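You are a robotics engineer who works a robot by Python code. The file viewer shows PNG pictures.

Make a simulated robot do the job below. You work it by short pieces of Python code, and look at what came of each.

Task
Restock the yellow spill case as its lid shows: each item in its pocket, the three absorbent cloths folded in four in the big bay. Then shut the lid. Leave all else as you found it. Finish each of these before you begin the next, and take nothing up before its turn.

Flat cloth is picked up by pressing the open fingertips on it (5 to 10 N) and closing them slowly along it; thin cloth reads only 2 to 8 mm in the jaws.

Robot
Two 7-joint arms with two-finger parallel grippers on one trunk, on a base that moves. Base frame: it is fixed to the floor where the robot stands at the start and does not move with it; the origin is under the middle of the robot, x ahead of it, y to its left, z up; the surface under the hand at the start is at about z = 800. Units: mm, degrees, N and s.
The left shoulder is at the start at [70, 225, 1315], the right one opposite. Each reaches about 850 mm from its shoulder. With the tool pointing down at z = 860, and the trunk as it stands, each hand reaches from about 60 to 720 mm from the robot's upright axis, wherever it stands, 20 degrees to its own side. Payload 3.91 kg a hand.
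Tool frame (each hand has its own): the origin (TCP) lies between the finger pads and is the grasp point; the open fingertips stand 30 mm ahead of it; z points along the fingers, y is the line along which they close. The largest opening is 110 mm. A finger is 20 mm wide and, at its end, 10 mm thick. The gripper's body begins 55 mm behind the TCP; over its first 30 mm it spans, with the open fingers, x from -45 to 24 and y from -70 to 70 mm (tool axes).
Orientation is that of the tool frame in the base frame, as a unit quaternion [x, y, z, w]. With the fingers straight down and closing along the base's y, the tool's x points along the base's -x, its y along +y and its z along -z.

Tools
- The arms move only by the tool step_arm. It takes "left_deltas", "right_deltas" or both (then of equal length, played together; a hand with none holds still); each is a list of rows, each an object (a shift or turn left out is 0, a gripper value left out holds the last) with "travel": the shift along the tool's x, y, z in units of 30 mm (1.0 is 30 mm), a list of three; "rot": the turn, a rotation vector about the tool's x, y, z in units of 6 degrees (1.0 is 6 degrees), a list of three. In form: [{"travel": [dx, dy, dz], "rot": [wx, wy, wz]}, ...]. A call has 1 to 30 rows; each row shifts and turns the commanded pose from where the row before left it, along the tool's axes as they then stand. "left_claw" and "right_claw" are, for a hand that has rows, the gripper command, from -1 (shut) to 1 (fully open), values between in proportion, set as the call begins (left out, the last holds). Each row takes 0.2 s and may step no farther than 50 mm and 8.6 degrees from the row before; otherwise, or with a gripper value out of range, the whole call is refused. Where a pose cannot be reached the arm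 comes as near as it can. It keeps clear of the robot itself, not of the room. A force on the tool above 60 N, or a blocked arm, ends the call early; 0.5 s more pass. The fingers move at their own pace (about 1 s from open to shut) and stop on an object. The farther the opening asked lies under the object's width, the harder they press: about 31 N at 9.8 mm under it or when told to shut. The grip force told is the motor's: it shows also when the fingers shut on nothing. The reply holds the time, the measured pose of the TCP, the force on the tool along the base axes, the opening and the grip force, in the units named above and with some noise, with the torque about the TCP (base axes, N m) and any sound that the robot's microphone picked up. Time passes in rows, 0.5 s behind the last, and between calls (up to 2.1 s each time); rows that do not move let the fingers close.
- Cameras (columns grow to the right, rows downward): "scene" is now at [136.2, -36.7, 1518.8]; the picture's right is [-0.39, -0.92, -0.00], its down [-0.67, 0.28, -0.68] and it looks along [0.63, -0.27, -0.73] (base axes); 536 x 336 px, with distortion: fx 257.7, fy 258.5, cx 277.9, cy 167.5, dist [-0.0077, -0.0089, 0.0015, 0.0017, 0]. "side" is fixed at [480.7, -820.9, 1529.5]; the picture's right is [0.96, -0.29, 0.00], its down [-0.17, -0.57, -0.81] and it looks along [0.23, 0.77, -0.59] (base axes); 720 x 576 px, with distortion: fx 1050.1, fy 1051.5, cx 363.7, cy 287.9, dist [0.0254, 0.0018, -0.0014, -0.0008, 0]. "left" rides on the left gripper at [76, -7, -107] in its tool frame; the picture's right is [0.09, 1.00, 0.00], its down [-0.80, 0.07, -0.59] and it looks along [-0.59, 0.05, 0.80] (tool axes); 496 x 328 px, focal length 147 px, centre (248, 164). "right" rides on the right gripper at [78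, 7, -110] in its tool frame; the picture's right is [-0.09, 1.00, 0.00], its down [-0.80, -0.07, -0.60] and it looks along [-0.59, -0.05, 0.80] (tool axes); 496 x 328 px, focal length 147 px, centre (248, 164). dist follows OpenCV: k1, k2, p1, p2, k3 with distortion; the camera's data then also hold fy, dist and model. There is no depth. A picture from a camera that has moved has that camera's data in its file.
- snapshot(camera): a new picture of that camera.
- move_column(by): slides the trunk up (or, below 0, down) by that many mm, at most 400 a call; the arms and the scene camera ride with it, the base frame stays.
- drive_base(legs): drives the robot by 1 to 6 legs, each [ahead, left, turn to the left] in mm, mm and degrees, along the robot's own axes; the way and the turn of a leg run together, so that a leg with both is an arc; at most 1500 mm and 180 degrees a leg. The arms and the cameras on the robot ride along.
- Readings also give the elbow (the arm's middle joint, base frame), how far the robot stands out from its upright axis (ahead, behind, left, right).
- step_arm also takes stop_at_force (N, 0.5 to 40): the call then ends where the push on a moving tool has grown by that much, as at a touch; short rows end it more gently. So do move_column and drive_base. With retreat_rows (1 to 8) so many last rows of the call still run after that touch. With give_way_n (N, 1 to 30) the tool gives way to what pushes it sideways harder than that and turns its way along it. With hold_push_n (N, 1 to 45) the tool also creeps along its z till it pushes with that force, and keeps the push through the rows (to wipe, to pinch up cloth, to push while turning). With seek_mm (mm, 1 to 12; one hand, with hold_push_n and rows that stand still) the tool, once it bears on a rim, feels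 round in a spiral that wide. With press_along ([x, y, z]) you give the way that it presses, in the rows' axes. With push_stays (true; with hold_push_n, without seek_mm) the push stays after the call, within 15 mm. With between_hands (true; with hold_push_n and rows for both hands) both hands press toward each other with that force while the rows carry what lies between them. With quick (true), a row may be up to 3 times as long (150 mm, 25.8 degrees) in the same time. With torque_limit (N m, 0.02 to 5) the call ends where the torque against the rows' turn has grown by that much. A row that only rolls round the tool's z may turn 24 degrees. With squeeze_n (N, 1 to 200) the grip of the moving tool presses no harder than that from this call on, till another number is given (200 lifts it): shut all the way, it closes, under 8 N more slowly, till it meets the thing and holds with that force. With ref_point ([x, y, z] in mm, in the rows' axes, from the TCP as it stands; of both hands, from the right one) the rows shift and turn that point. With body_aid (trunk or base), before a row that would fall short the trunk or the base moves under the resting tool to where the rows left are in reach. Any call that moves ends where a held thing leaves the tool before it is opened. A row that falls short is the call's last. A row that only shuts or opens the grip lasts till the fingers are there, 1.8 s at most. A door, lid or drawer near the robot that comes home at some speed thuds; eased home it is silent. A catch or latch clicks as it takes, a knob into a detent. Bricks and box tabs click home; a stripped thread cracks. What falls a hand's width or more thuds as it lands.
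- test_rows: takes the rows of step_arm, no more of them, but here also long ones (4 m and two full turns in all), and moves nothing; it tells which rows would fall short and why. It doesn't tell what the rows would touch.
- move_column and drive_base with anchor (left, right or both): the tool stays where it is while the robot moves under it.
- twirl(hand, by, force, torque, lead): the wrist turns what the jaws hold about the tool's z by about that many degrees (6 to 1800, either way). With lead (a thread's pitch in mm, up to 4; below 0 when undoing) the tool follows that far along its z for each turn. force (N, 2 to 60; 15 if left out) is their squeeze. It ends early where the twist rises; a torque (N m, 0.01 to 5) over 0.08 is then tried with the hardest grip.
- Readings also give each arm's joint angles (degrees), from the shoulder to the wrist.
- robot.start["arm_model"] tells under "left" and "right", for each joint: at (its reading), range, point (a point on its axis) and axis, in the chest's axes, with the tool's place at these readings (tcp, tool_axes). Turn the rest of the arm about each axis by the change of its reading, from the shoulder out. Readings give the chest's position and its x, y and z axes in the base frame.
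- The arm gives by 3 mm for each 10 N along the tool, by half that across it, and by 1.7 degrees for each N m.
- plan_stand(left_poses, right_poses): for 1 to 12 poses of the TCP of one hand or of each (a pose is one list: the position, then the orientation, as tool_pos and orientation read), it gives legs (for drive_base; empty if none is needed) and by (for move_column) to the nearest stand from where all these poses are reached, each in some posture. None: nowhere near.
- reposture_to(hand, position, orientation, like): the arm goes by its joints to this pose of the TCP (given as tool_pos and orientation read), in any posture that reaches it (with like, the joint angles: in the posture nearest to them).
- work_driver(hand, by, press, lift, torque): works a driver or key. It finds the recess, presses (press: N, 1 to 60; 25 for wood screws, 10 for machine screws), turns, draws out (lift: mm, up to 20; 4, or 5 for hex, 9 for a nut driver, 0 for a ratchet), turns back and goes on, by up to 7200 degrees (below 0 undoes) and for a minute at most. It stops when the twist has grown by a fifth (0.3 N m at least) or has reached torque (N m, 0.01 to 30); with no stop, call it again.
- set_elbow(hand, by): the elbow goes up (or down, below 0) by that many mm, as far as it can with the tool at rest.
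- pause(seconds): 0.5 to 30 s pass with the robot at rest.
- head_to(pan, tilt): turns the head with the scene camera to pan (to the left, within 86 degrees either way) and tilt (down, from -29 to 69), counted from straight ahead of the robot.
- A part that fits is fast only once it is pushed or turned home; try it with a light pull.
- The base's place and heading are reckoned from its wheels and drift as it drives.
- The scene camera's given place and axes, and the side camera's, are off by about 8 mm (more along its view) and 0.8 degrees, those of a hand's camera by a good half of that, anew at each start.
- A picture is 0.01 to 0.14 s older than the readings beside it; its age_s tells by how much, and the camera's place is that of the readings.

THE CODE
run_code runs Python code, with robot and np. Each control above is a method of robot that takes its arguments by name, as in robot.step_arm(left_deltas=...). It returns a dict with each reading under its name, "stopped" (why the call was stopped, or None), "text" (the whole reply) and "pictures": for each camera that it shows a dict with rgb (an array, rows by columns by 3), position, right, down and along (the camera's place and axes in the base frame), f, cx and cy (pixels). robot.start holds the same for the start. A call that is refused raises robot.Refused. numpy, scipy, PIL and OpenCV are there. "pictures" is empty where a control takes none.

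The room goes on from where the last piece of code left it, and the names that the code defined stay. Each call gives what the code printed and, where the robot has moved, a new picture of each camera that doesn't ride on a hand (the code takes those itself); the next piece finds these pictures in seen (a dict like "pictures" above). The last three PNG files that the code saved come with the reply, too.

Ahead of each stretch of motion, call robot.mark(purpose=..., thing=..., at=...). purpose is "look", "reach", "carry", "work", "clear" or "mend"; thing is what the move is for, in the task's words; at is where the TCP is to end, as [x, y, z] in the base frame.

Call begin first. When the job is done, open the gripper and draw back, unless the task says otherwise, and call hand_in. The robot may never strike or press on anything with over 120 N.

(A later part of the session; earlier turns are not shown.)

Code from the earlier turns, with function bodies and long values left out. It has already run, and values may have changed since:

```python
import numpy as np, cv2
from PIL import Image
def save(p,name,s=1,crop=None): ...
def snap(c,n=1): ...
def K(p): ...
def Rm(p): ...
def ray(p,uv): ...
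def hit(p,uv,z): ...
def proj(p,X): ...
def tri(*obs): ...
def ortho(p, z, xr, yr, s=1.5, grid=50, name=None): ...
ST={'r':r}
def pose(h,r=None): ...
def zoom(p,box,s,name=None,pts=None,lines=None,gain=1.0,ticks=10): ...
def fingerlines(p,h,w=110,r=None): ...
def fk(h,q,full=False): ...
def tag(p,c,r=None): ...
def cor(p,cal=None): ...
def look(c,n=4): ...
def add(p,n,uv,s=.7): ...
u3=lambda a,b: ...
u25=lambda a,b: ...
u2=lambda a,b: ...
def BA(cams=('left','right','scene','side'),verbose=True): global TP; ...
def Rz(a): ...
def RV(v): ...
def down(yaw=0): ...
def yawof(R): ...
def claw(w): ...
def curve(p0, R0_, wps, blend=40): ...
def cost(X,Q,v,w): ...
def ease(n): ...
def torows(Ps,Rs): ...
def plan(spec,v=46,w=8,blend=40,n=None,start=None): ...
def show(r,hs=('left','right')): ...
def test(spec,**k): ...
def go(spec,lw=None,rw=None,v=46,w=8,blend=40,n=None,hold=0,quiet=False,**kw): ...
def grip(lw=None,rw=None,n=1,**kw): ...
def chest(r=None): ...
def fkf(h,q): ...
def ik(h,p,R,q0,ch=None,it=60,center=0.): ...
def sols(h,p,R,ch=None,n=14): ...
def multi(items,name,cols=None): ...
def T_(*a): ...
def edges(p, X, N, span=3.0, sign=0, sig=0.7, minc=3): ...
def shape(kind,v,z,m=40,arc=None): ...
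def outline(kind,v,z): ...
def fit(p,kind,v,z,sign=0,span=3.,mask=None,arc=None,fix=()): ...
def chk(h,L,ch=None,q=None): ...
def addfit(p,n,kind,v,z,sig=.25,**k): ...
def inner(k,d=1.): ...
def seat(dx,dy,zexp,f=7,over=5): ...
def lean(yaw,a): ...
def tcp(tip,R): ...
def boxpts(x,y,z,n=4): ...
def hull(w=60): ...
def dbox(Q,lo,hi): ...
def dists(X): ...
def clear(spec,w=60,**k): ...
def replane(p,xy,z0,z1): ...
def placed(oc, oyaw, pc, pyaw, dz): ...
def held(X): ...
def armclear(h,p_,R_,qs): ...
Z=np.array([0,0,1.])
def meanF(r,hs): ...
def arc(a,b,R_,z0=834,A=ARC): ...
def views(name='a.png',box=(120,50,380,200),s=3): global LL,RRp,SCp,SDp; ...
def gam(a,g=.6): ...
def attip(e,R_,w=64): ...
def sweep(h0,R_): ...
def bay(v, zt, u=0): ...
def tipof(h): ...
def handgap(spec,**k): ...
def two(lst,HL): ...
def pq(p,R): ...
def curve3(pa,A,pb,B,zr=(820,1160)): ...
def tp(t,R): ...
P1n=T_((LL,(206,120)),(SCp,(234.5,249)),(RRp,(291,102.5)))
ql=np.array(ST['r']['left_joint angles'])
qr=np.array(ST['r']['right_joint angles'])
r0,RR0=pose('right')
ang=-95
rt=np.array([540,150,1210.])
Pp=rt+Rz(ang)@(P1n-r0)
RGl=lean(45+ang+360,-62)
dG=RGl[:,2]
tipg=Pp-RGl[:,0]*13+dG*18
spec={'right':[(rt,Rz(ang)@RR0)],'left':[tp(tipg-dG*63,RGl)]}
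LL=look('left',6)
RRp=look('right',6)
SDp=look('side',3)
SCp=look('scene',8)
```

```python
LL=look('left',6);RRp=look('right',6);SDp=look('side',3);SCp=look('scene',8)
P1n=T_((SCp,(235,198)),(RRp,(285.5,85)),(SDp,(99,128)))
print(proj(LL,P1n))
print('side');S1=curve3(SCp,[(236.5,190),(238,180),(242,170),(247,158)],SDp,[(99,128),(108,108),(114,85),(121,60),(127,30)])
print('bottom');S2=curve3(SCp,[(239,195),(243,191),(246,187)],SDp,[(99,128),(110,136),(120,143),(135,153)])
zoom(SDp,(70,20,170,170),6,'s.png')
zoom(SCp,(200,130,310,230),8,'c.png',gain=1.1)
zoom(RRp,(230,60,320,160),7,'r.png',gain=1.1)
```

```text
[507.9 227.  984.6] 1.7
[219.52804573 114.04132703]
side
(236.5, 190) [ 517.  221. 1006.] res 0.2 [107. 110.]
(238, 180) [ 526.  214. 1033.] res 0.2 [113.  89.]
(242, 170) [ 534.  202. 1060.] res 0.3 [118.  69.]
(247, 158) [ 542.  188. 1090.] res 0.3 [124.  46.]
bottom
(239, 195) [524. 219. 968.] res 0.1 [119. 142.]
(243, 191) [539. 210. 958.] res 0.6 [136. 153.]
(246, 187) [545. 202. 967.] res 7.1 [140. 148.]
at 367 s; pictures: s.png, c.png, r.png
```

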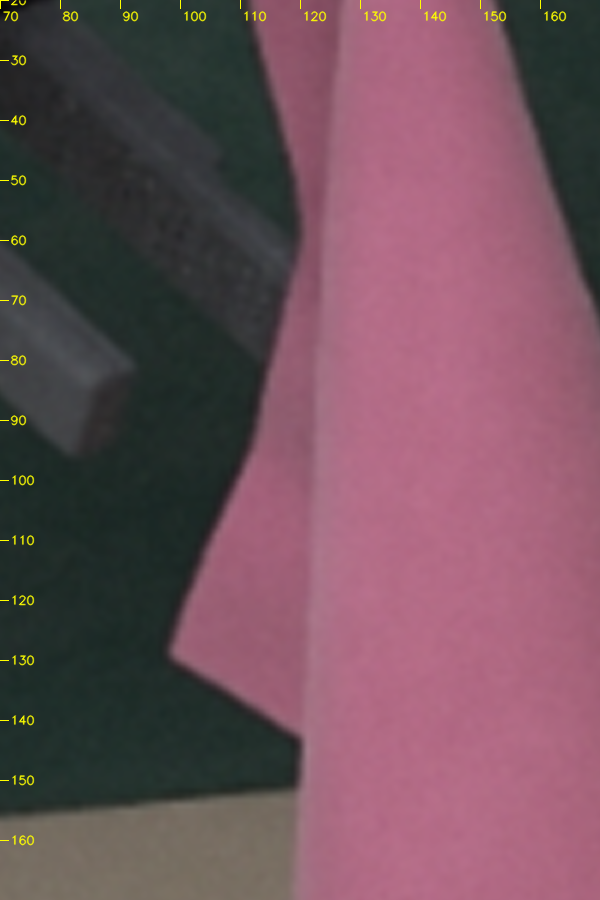

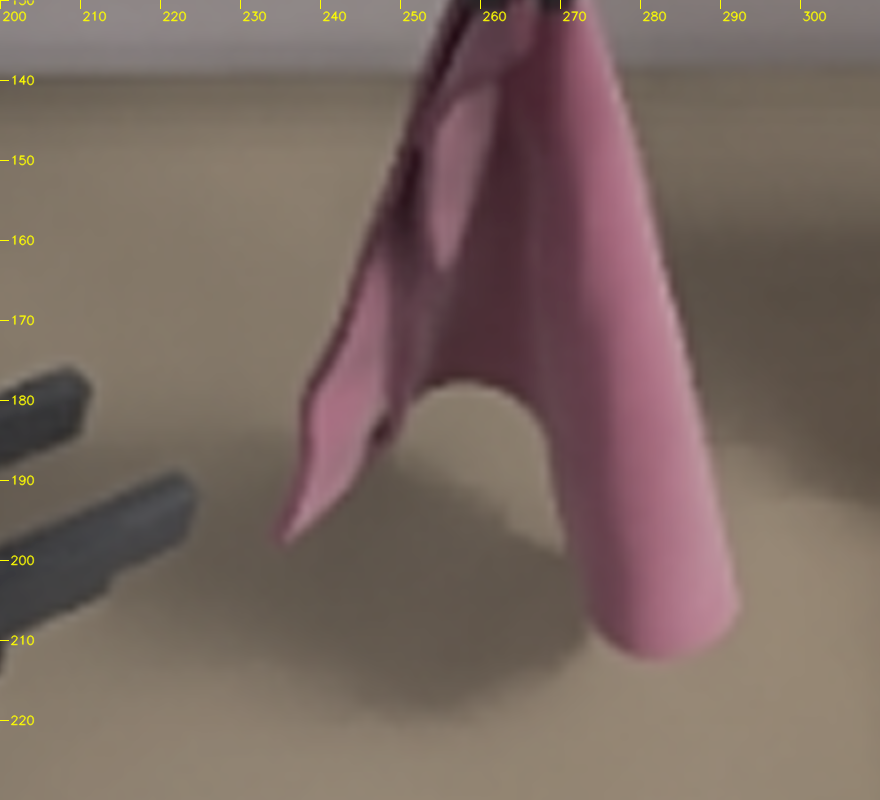

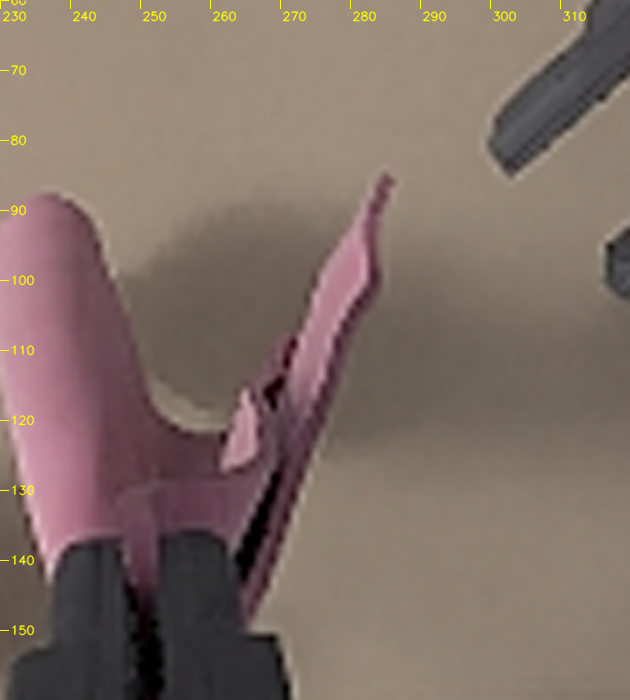

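```python
RGl=lean(322,-62);dG=RGl[:,2]
din=np.array([np.cos(np.radians(-30))*.88,np.sin(np.radians(-30))*.88,-.47]);dup=np.array([9,-6,21.]);dup/=np.linalg.norm(dup)
tipg=P1n+dup*14+din*19
spec={'left':[tp(tipg-dG*44,RGl),tp(tipg,RGl)]}
test(spec);handgap(spec)
robot.mark(purpose='reach',thing='pink absorbent cloth',at=list(tipg-dG*30))
go(spec,v=16,w=5,blend=18)
LL=look('left',4);RRp=look('right',4);SDp=look('side',3)
zoom(RRp,(240,40,340,140),7,'r.png',gain=1.1)
zoom(SDp,(40,40,170,170),6,'s.png')
zoom(LL,(195,85,305,190),7,'l.png',gain=1.4)
```

```text
4 rows: every row is in reach
gap between hands [150. 149. 148. 142. 139.]
left [ 507.6  231.9 1002.2] yaw -37.8 z [ 0.698 -0.54  -0.47 ] F [-2.7, -0.3, 1.9] w 36.0 0.1 q [64.1, 61.4, -120.0, 131.9, 28.3, -33.6, 55.0]
 t 369.0 stopped None ["left joints allow a turn about the tool's z of: [230.0, -120.0]"] chest [107.4, 169.2, 1318.8]
at 369 s; pictures: scene, side, r.png, s.png, l.png
```

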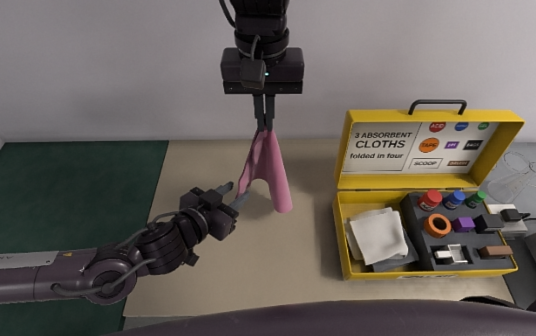

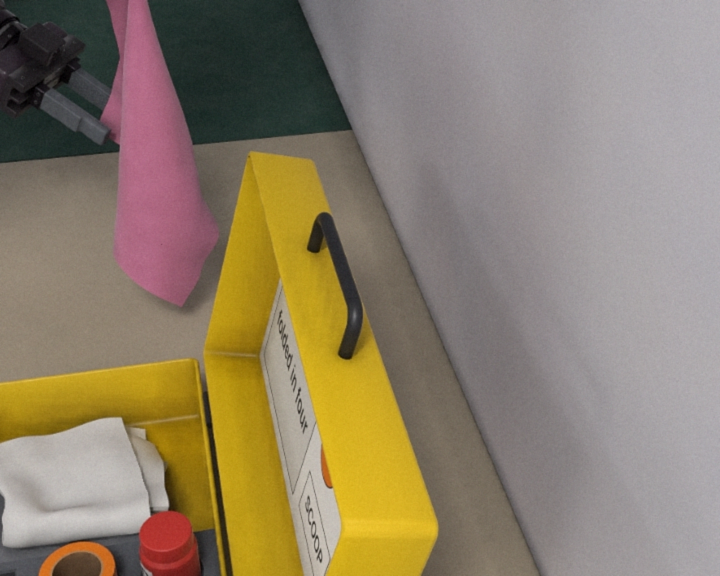

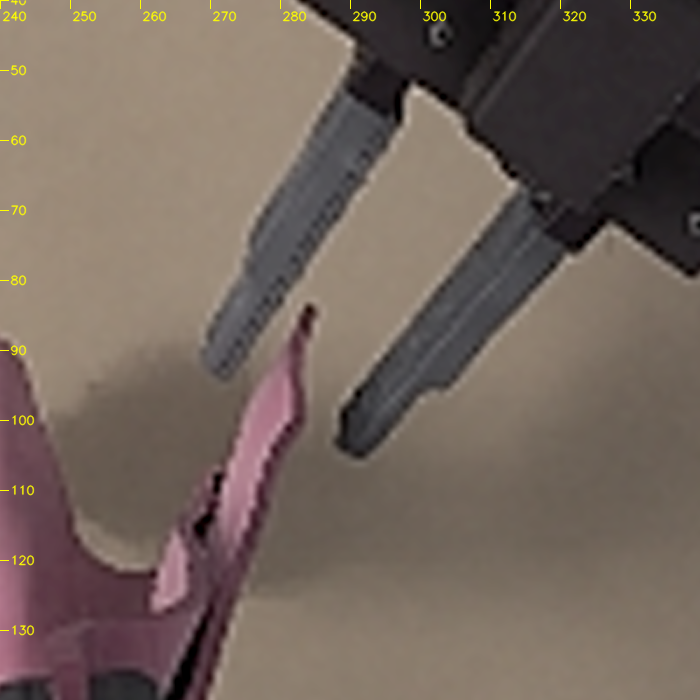

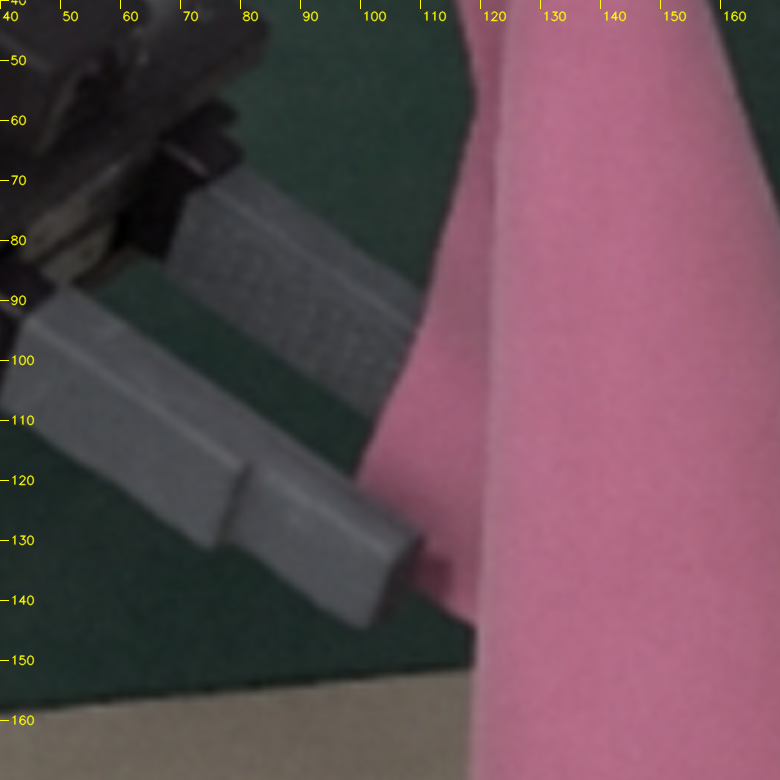

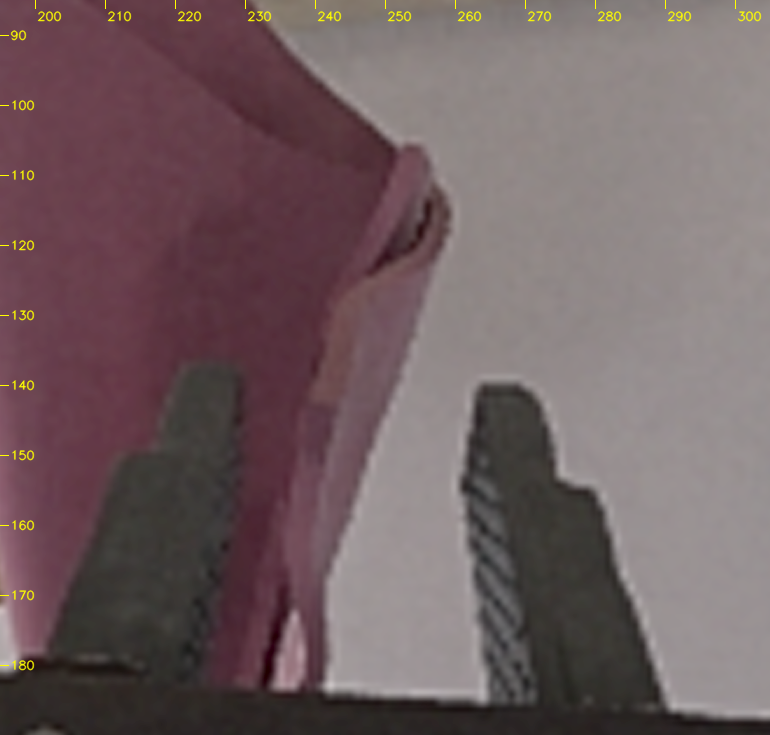

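```python
robot.mark(purpose='work',thing='pink absorbent cloth',at=list(pose('left')[0]))
grip(lw=0,n=4,squeeze_n=30)
q0=np.array([71.9,14.8,-109.3,89.5,-65.7,-17.6,160])
for y in (190,230):
  for yw in (0,8):
    chk('right',[(f'{y} {yw}',np.array([455,y+10,838.]),down(yw)),('  up',np.array([455,y-10,950.]),down(yw))],None,q0)
def pair(x,z,yc=195,th=4,H=119.5,ar=14,al=0):
    e=np.array([-np.sin(np.radians(th)),np.cos(np.radians(th)),0]);m=np.array([x,yc,z],float)
    return tp(m+e*H,lean(270+th,al)),tp(m-e*H,lean(90+th,ar))
L_,R_=pair(385,1085)
spec={'left':[tp((475,265,1025),lean(300,-36)),L_],'right':[tp((475,100,1150),lean(45,9)),R_]}
test(spec);clear(spec,w=6);handgap(spec)
rows,tr=plan(spec,v=30,w=7,blend=60)
tl=tr['left'][0]+30*tr['left'][1][:,:,2];trr=tr['right'][0]+30*tr['right'][1][:,:,2]
print(np.linalg.norm(tl-trr,axis=1).round(0))
```

```text
left [ 507.6  231.6 1002.5] yaw -37.8 z [ 0.697 -0.542 -0.47 ] F [-2.9, -0.6, 1.2] w 2.9 30.6 q [64.1, 61.4, -119.9, 131.9, 28.1, -33.6, 55.2]
 t 370.8 stopped None ["left joints allow a turn about the tool's z of: [230.0, -120.0]"] chest [107.2, 169.4, 1318.8]
190 0 [ 60.   9. -97.  85. -75. -28. 164.] err 0.0 margin 8 [ 432.  -79. 1169.]
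  up [ 78.  13. -98. 103. -82. -13. 172.] err 24.3 margin 0 [ 463. -102. 1258.]
190 8 [  65.    8. -103.   86.  -71.  -24.  159.] err 0.0 margin 13 [ 443.  -74. 1188.]
  up [  84.   12. -104.  104.  -76.  -10.  172.] err 5.9 margin 0 [ 468.  -97. 1284.]
230 0 [ 59.   2. -95.  78. -76. -29. 164.] err 0.0 margin 8 [ 429.  -41. 1162.]
  up [ 77.   6. -96.  96. -84. -14. 172.] err 26.1 margin 0 [ 465.  -63. 1248.]
230 8 [  63.    1. -101.   79.  -73.  -24.  159.] err 0.0 margin 11 [ 440.  -36. 1182.]
  up [  82.    5. -102.   98.  -78.   -9.  172.] err 8.0 margin 0 [ 470.  -59. 1274.]
14 rows: left hand would fall short: row 11, 12, 13, 14 (row 11: joint 4, 5 at its end (1 is at the shoulder); short by 17.0 mm and 6.0 degrees; the last pose is in reach with the trunk moved by -100.0 mm; with body_aid the robot looks for a place from which the rows are in reach)
left 14 rows; clearance {'lid': (261, 'finger', 0), 'case': (272, 'finger', 0), 'wall': (297, 'finger', 0), 'bottles': (467, 'finger', 0)}
right 14 rows; clearance {'lid': (202, 'body', 9), 'case': (234, 'finger', 14), 'wall': (209, 'wrist', 0), 'bottles': (370, 'finger', 14)}
gap between hands [138. 132. 125. 122. 122. 126. 125. 115. 105.  99.  99.  92.  78.  64.
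  56.]
[202. 200. 197. 195. 195. 197. 198. 200. 203. 205. 208. 211. 215. 221.
 228. 235. 239.]
at 371 s; pictures: scene, side
```

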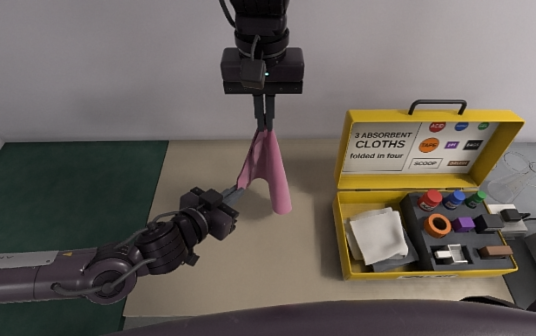

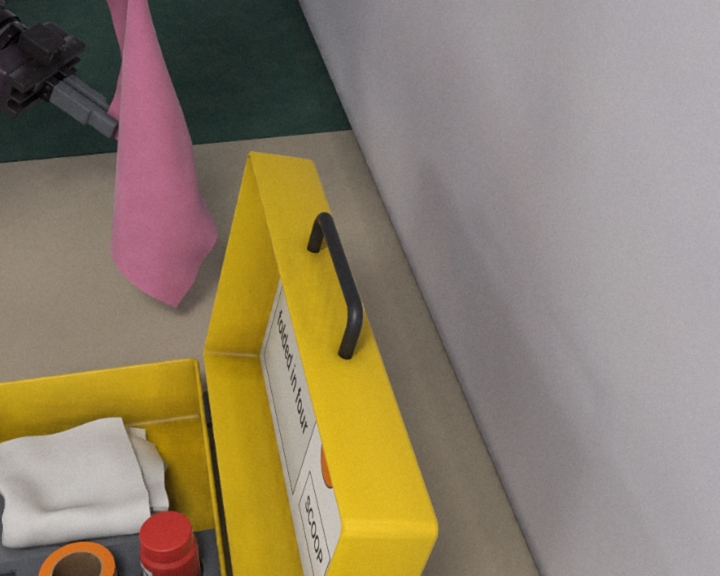

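```python
def pair(x,z,yc=215,th=4,H=119.5,ar=12,al=0,x0=500):
    e=np.array([-np.sin(np.radians(th)),np.cos(np.radians(th)),0]);f=np.array([e[1],-e[0],0]);m=np.array([x0,yc,z],float)+f*(x-x0)
    return tp(m+e*H,lean(270+th,al)),tp(m-e*H,lean(90+th,ar))
def pairs(lst,**k):
    P=[pair(*a,**k) for a in lst];return {'left':[p[0] for p in P],'right':[p[1] for p in P]}
E=450
for al in (0,-6):
    L_,R_=pair(E-8,1078,al=al)
    spec={'left':[tp((495,275,1025),lean(300,-36)),L_],'right':[tp((500,115,1148),lean(45,9)),R_]}
    z1=pairs([(E+15,1046),(E+55,1020),(E+110,968),(E+165,908)],al=al)
    z2=pairs([(E+110,905),(E+60,880),(E+28,845),(E+18,818)],al=al)
    test(spec);
    full={h:spec[h]+z1[h]+z2[h] for h in spec};test(full);clear(full,w=6);handgap(full)
rows,tr=plan(spec,v=30,w=7,blend=60)
tl=tr['left'][0]+30*tr['left'][1][:,:,2];trr=tr['right'][0]+30*tr['right'][1][:,:,2]
print(np.linalg.norm(tl-trr,axis=1).round(0))
```

```text
14 rows: every row is in reach
23 rows: every row is in reach
left 23 rows; clearance {'lid': (261, 'finger', 0), 'case': (272, 'finger', 0), 'wall': (184, 'body', 18), 'bottles': (467, 'finger', 0)}
right 23 rows; clearance {'lid': (71, 'cam', 19), 'case': (103, 'cam', 23), 'wall': (150, 'body', 18), 'bottles': (270, 'cam', 23)}
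gap between hands [138. 132. 124. 122. 122. 127. 120. 109. 102.  97.  99.  82.  66.  71.
  72.  71.  70.  68.  64.  68.  66.  66.  66.  66.]
14 rows: every row is in reach
23 rows: every row is in reach
left 23 rows; clearance {'lid': (261, 'finger', 0), 'case': (272, 'finger', 0), 'wall': (187, 'body', 17), 'bottles': (467, 'finger', 0)}
right 23 rows; clearance {'lid': (71, 'cam', 19), 'case': (103, 'cam', 23), 'wall': (150, 'body', 18), 'bottles': (270, 'cam', 23)}
gap between hands [138. 132. 124. 121. 122. 127. 121. 112. 107. 104. 107.  99.  94. 100.
 101. 100.  98.  96.  93.  92.  91.  90.  89.  88.]
[202. 200. 196. 194. 194. 194. 195. 197. 199. 201. 204. 208. 213. 219.
 227. 235. 239.]
at 371 s; pictures: scene, side
```

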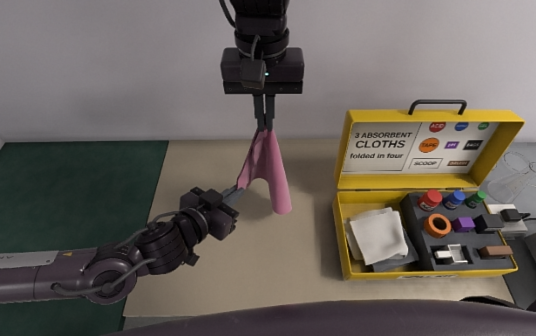

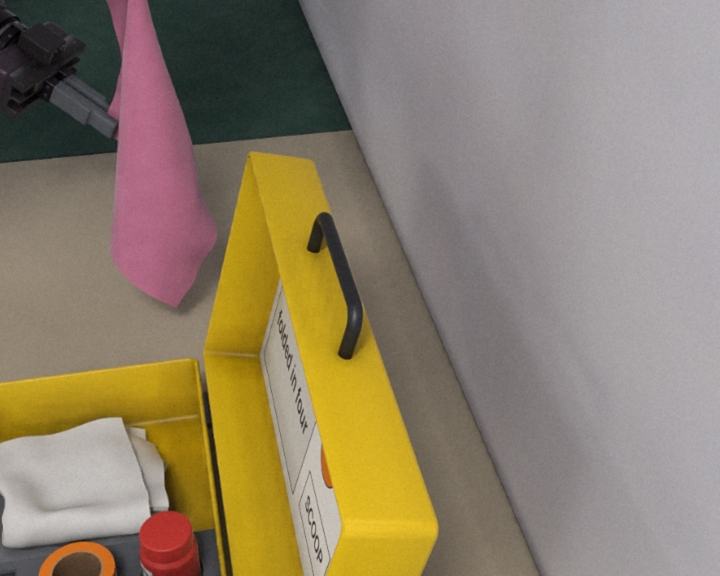

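```python
L_,R_=pair(E-8,1078)
spec={'left':[tp((495,275,1025),lean(300,-36)),L_],'right':[tp((500,115,1148),lean(45,9)),R_]}
robot.mark(purpose='work',thing='pink absorbent cloth',at=list(R_[0]))
go(spec,v=30,w=7,blend=60,hold=2)
LL=look('left',5);RRp=look('right',5);SDp=look('side',3);SCp=look('scene',6)
Image.fromarray(np.hstack([zoom(LL,(190,60,310,190),4.5,gain=1.3),zoom(RRp,(190,60,310,190),4.5,gain=1.1)])).save('a.png')
zoom(SDp,(0,0,200,340),2.8,'s.png')
zoom(SCp,(120,150,340,290),5,'c.png',gain=1.1)
```

```text
left [ 433.1  330.  1108.2] yaw -86.2 z [ 0.006  0.    -1.   ] F [-1.9, -3.2, 1.6] w 2.9 30.4 q [123.3, 47.5, -112.0, 137.7, -76.0, 16.8, 91.6]
right [ 449.9   97.9 1107.3] yaw 94.0 z [ 0.01  -0.202 -0.979] F [0.6, 3.5, 1.7] w 2.6 30.8 q [136.3, 10.2, -122.0, 124.5, -59.5, 29.0, 101.6]
 t 374.8 stopped None ["left joints allow a turn about the tool's z of: [270.0, -80.0]", "right joints allow a turn about the tool's z of: [70.0, -290.0]"] chest [106.9, 169.3, 1318.7]
at 377 s; pictures: scene, side, a.png, s.png, c.png
```

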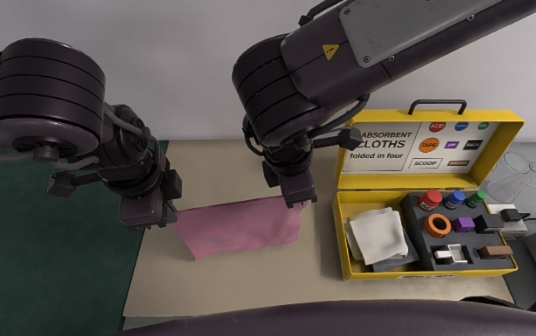

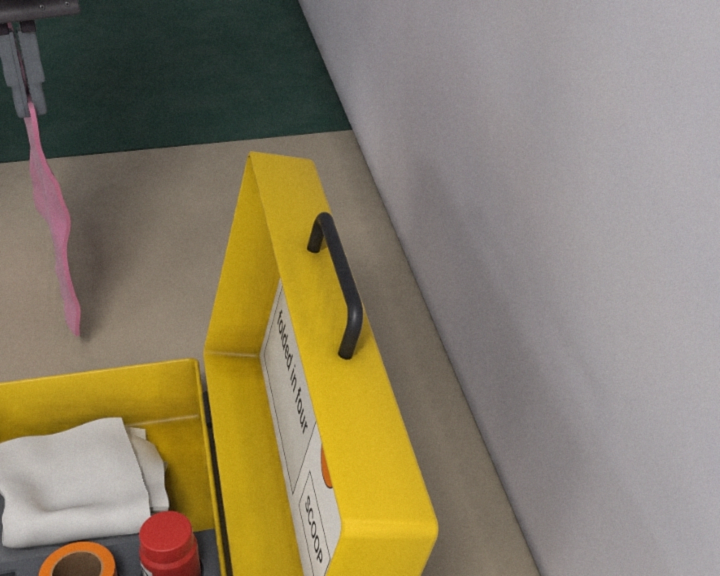

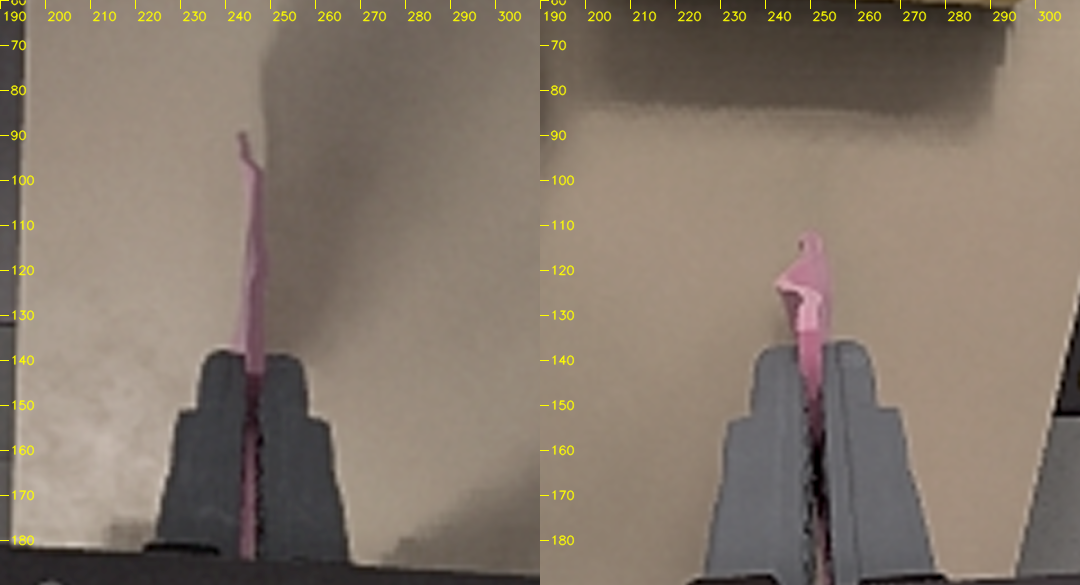

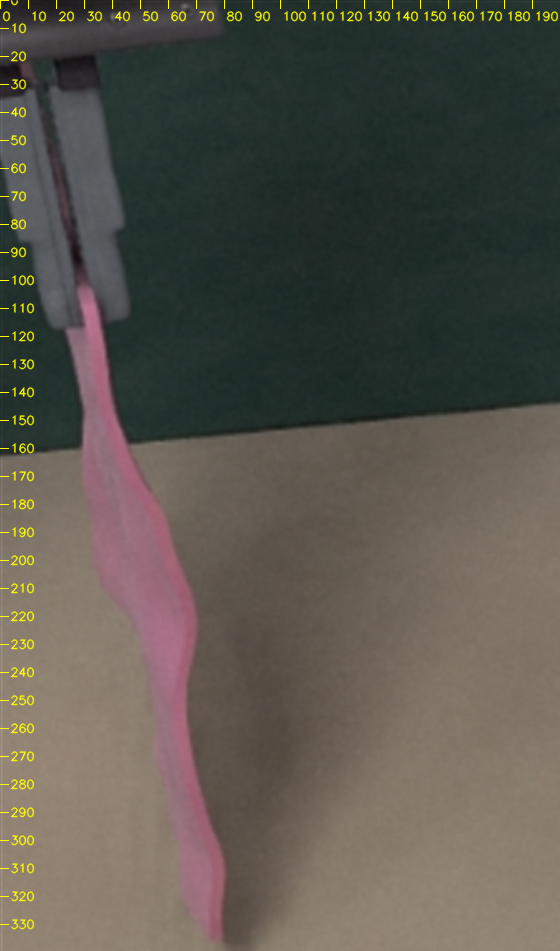

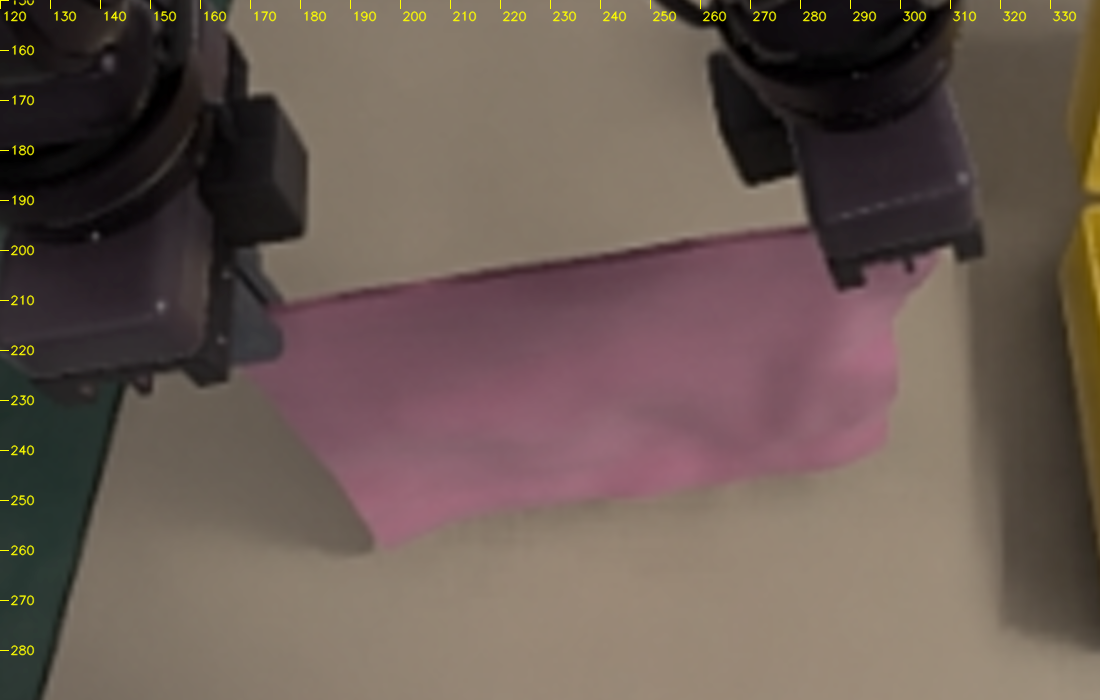

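```python
bl=T_((SCp,(195,260)),(LL,(243.5,89.5)));br=T_((SCp,(297,239)),(SDp,(77,336)))
print(tipof('left'),tipof('right'))
drop=1078-(bl[2]+br[2])/2;print(drop)
```

```text
[422.1 347.5 835.3] 1.0
[449.   80.3 826.6] 1.1
[ 433.26966231  330.0056434  1078.20048029] [ 450.20034859   91.82931069 1077.92217636]
247.04999999999995
at 377 s; pictures: none, as the robot has not moved
```

```python
z1=pairs([(E+15,1046),(E+55,1020),(E+110,968),(E+165,908)])
z1['left']=[(p-Z*7,R) for p,R in z1['left']]
robot.mark(purpose='work',thing='pink absorbent cloth',at=list(z1['right'][-1][0]))
go(z1,v=22,w=6,blend=30)
LL=look('left',5);RRp=look('right',5);SDp=look('side',3);SCp=look('scene',8)
Image.fromarray(np.hstack([zoom(LL,(100,60,310,190),2.8,gain=1.3,ticks=20),zoom(RRp,(190,60,400,190),2.8,gain=1.1,ticks=20)])).save('a.png')
zoom(SDp,(0,140,260,360),4,'s.png')
ortho(SCp,803,(380,680),(30,400),2.6,grid=20,name='o.png')
```

```text
left [606.5 342.2 929.7] yaw -86.0 z [-0.003 -0.    -1.   ] F [-2.4, -2.1, 1.4] w 2.9 30.7 q [99.0, 28.7, -127.6, 90.1, -56.6, 7.7, 64.8]
right [623.1 108.9 937.6] yaw 93.9 z [ 0.017 -0.206 -0.978] F [0.4, 2.3, 1.2] w 2.6 30.4 q [97.8, 0.3, -128.6, 73.2, -65.9, 13.6, 69.2]
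 t 380.5 stopped None ["left joints allow a turn about the tool's z of: [240.0, -120.0]", "right joints allow a turn about the tool's z of: [110.0, -250.0]"] chest [109.2, 169.0, 1318.9]
at 381 s; pictures: scene, side, a.png, s.png, o.png
```

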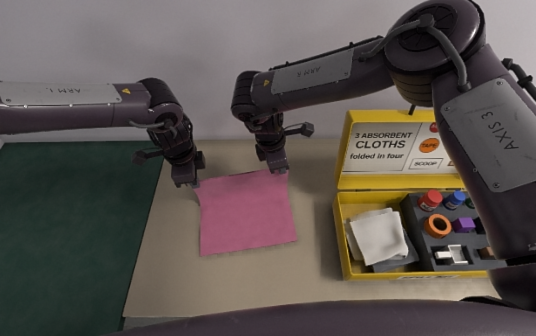

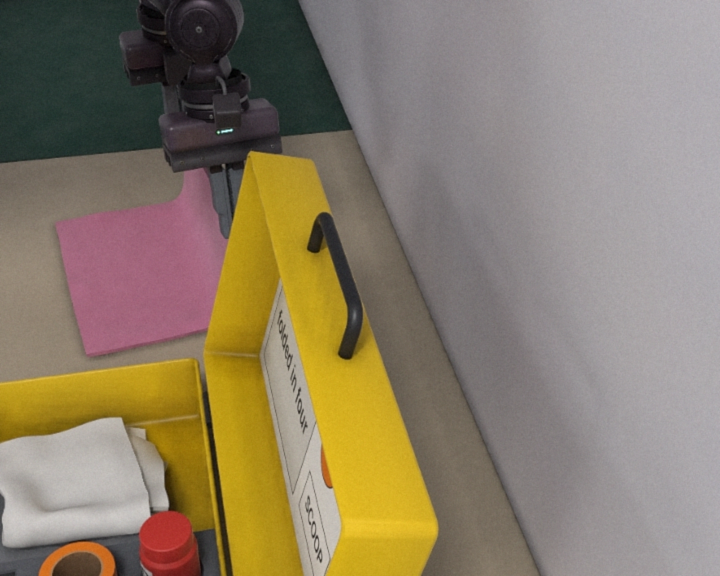

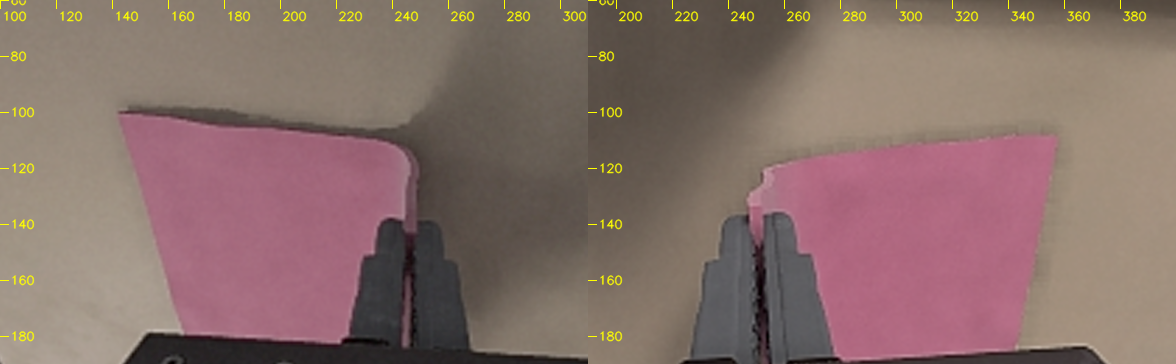

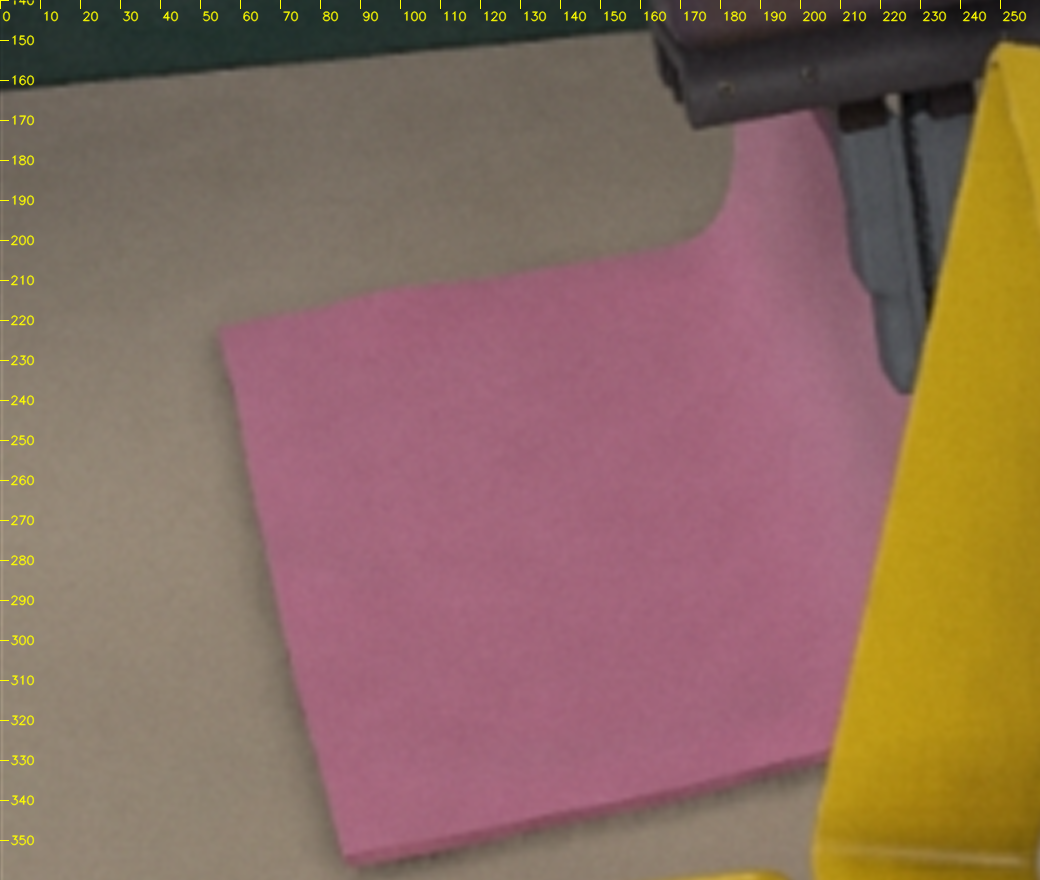

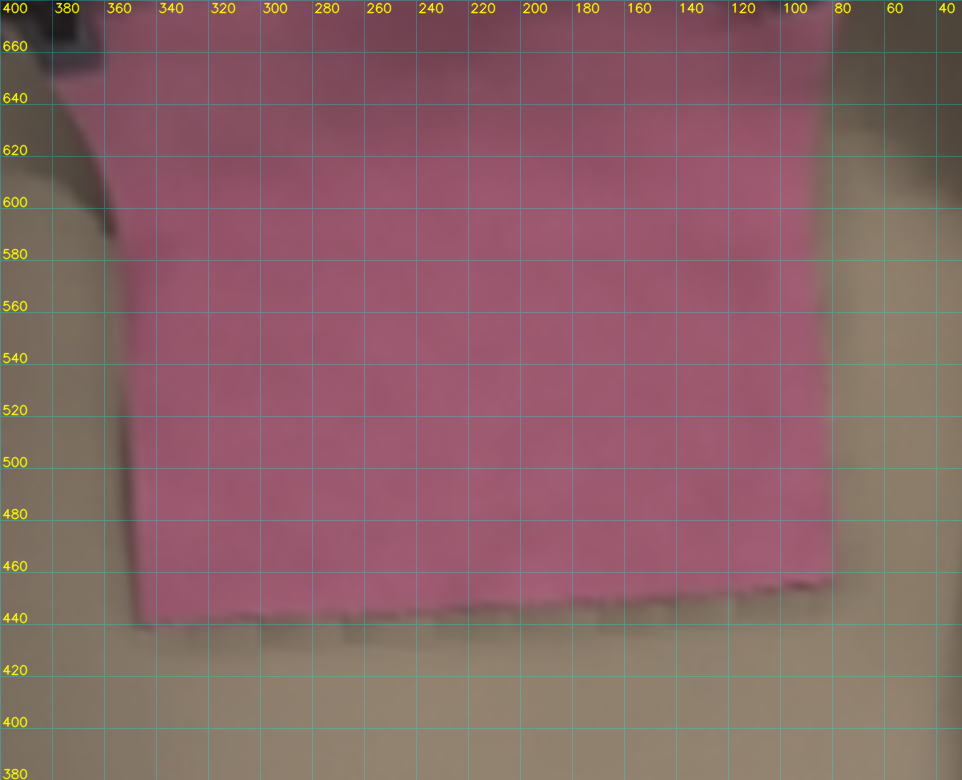

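```python
bl=T_((LL,(142.5,100)),(SDp,(55,222)));br=T_((RRp,(357,108.5)),(SDp,(86,354)))
bl=hit(LL,(142.5,100),804);br=hit(RRp,(357,108.5),804);print(bl,br,np.linalg.norm(bl-br))
e=(bl-br);e[2]=0;e/=np.linalg.norm(e);f=np.array([e[1],-e[0],0]);th=np.degrees(np.arctan2(f[1],f[0]));print(th)
m=(bl+br)/2;m[2]=0
tl,trr=tipof('left'),tipof('right');print(((tl+trr)/2-m)@e,(tl-m)@f,(trr-m)@f)
H=119.3;off=((tl+trr)/2-m)@e
z2={'left':[tp(m+e*(H+off)+f*a+Z*z,lean(270+th,0)) for a,z in [(112,898),(65,875),(36,843),(26,817)]],
    'right':[tp(m-e*(H-off)+f*a+Z*z,lean(90+th,ar)) for a,z,ar in [(110,905,12),(60,880,11),(29,846,10),(19,818,9)]]}
test(z2)
robot.mark(purpose='work',thing='pink absorbent cloth',at=list(z2['right'][-1][0]))
go(z2,v=20,w=6,blend=26)
LL=look('left',5);RRp=look('right',5);SDp=look('side',3);SCp=look('scene',8)
Image.fromarray(np.hstack([zoom(LL,(190,80,400,190),2.8,gain=1.3,ticks=20),zoom(RRp,(100,80,310,190),2.8,gain=1.1,ticks=20)])).save('a.png')
zoom(SDp,(0,160,260,380),4,'s.png')
ortho(SCp,806,(380,680),(30,400),2.6,grid=20,name='o.png')
```

```text
[439.  344.1 802.4] 1.3
[453.8  79.3 800.4] 0.7
[441.85790644 344.44062111 804.        ] [457.22116532  78.55388214 804.        ] 266.33022300697996
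3.3069427740054693
1.3938574344956738 164.15383496191598 167.50207904862776
6 rows: every row is in reach
left [467.8 333.4 848. ] yaw -86.4 z [-0.     0.006 -1.   ] F [-3.1, -2.6, 2.2] w 2.9 31.0 q [84.0, 36.5, -125.8, 107.5, -53.4, -16.0, 70.8]
right [475.1  99.7 847.8] yaw 93.3 z [ 0.012 -0.162 -0.987] F [0.5, 1.2, 2.7] w 2.6 30.4 q [84.4, 9.4, -125.9, 95.8, -63.1, -10.5, 83.8]
 t 383.3 stopped None ["left joints allow a turn about the tool's z of: [250.0, -110.0]", "right joints allow a turn about the tool's z of: [100.0, -270.0]"] chest [107.8, 168.7, 1319.9]
at 383 s; pictures: scene, side, a.png, s.png, o.png
```

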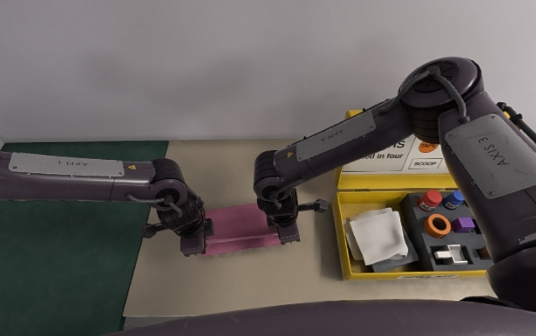

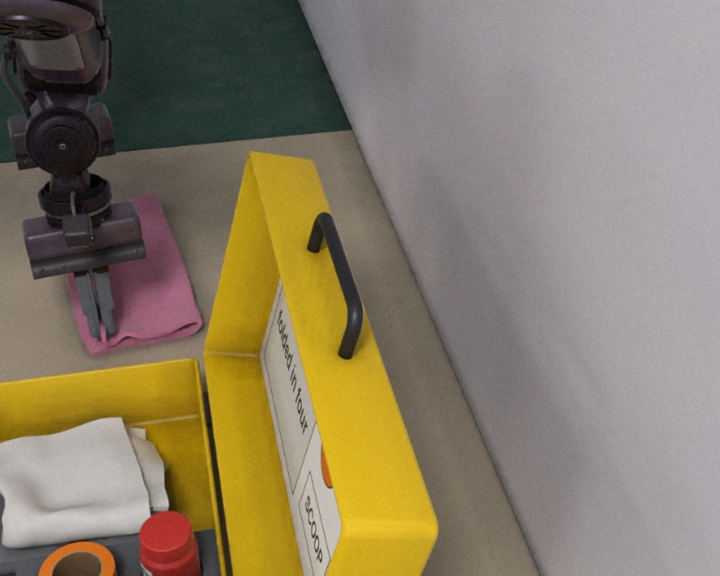

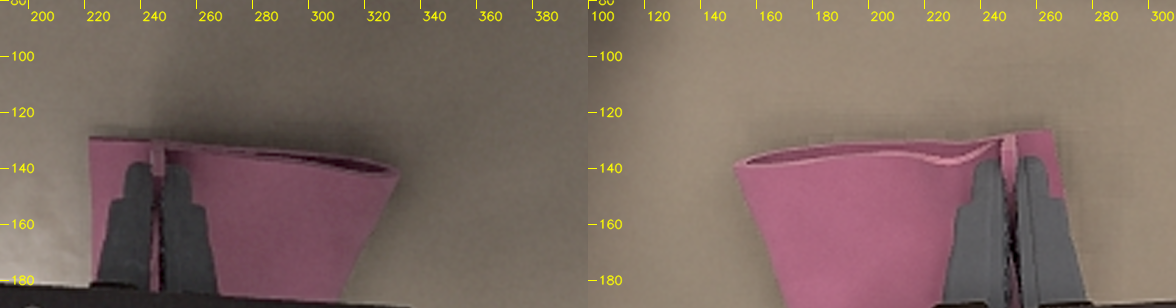

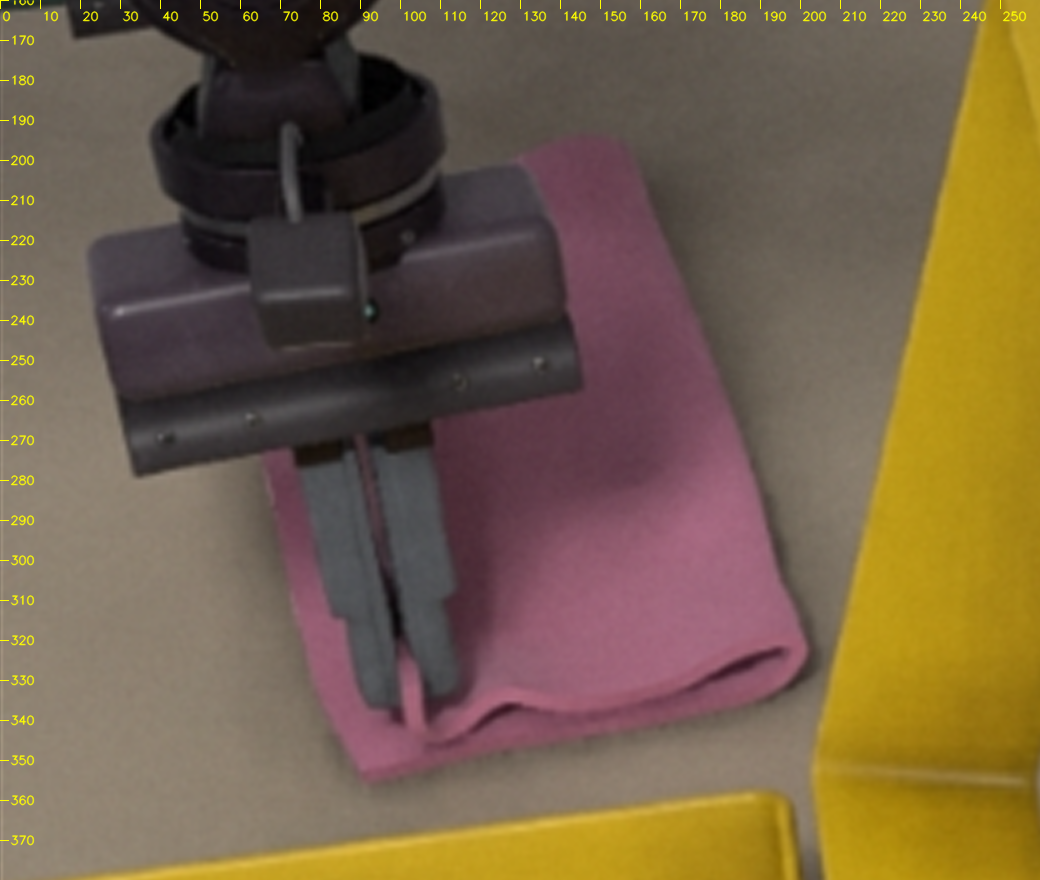

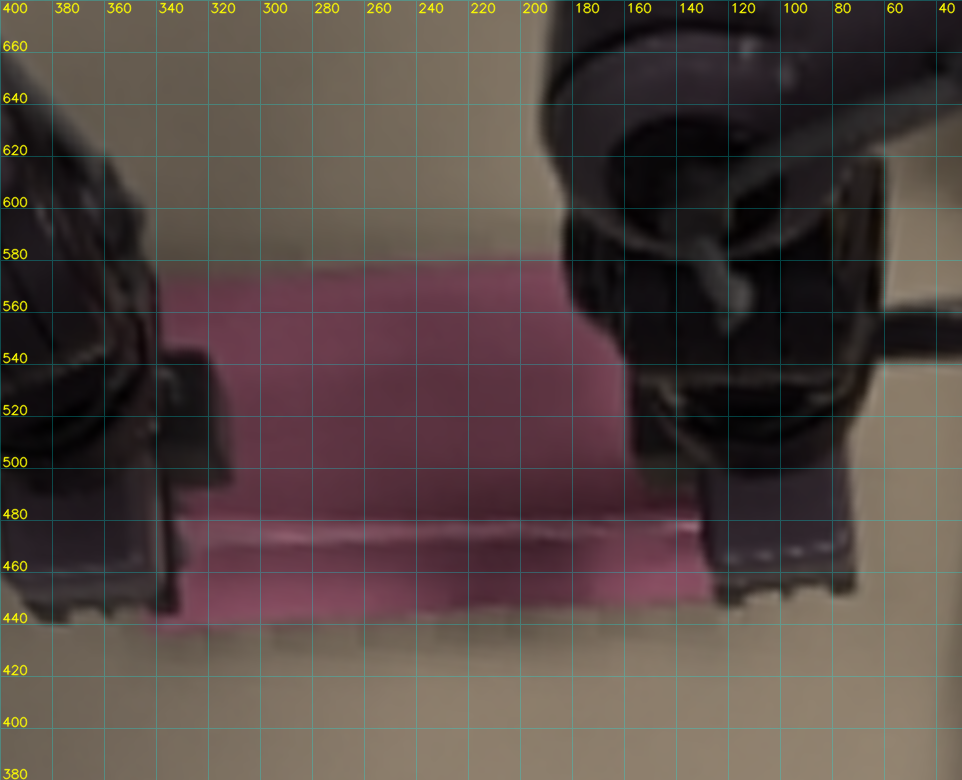

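```python
l0,RL0=pose('left');r0,RR0=pose('right')
robot.mark(purpose='clear',thing='pink absorbent cloth',at=[490,170,935])
go({'left':[(l0-f*6+Z*1,RL0)],'right':[(r0-f*6+Z*1,RR0)]},lw=30,rw=30,n=3,quiet=True)
spec={'left':[(l0-f*26+Z*7,RL0),(l0-f*38+Z*32,RL0),(np.array([430,400,925.]),RL0),(np.array([450,460,950.]),RL0)],
      'right':[(r0-f*24+Z*6,RR0),(r0-f*36+Z*32,RR0),(np.array([445,125,915.]),down(65)),(np.array([490,170,935.]),down(30))]}
test(spec);handgap(spec)
go(spec,v=30,blend=14)
LL=look('left',5);RRp=look('right',8);SDp=look('side',4);SCp=look('scene',8)
zoom(SDp,(0,160,260,380),4,'s.png')
ortho(RRp,808,(400,640),(40,390),2.8,grid=20,name='r.png')
ortho(SCp,808,(400,640),(40,390),2.8,grid=20,name='o.png')
```

```text
11 rows: every row is in reach
gap between hands [ 77.  77.  76.  85. 102. 119. 133. 140. 147. 153. 160. 164.]
left [449.5 460.2 950.2] yaw -86.4 z [-0.002  0.004 -1.   ] F [-1.7, -2.2, -0.1] w 29.9 0.1 q [98.9, 69.9, -123.1, 123.6, -67.6, -11.1, 54.1]
right [490.1 170.4 935.5] yaw 30.1 z [-0.002 -0.001 -1.   ] F [-0.3, 1.1, 2.5] w 29.6 0.1 q [85.2, 12.6, -107.3, 99.0, -72.6, -7.6, 146.0]
 t 386.7 stopped None ["left joints allow a turn about the tool's z of: [230.0, -120.0]", "right joints allow a turn about the tool's z of: [30.0, -340.0]"] chest [107.3, 170.2, 1319.4]
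at 387 s; pictures: scene, side, s.png, r.png, o.png
```

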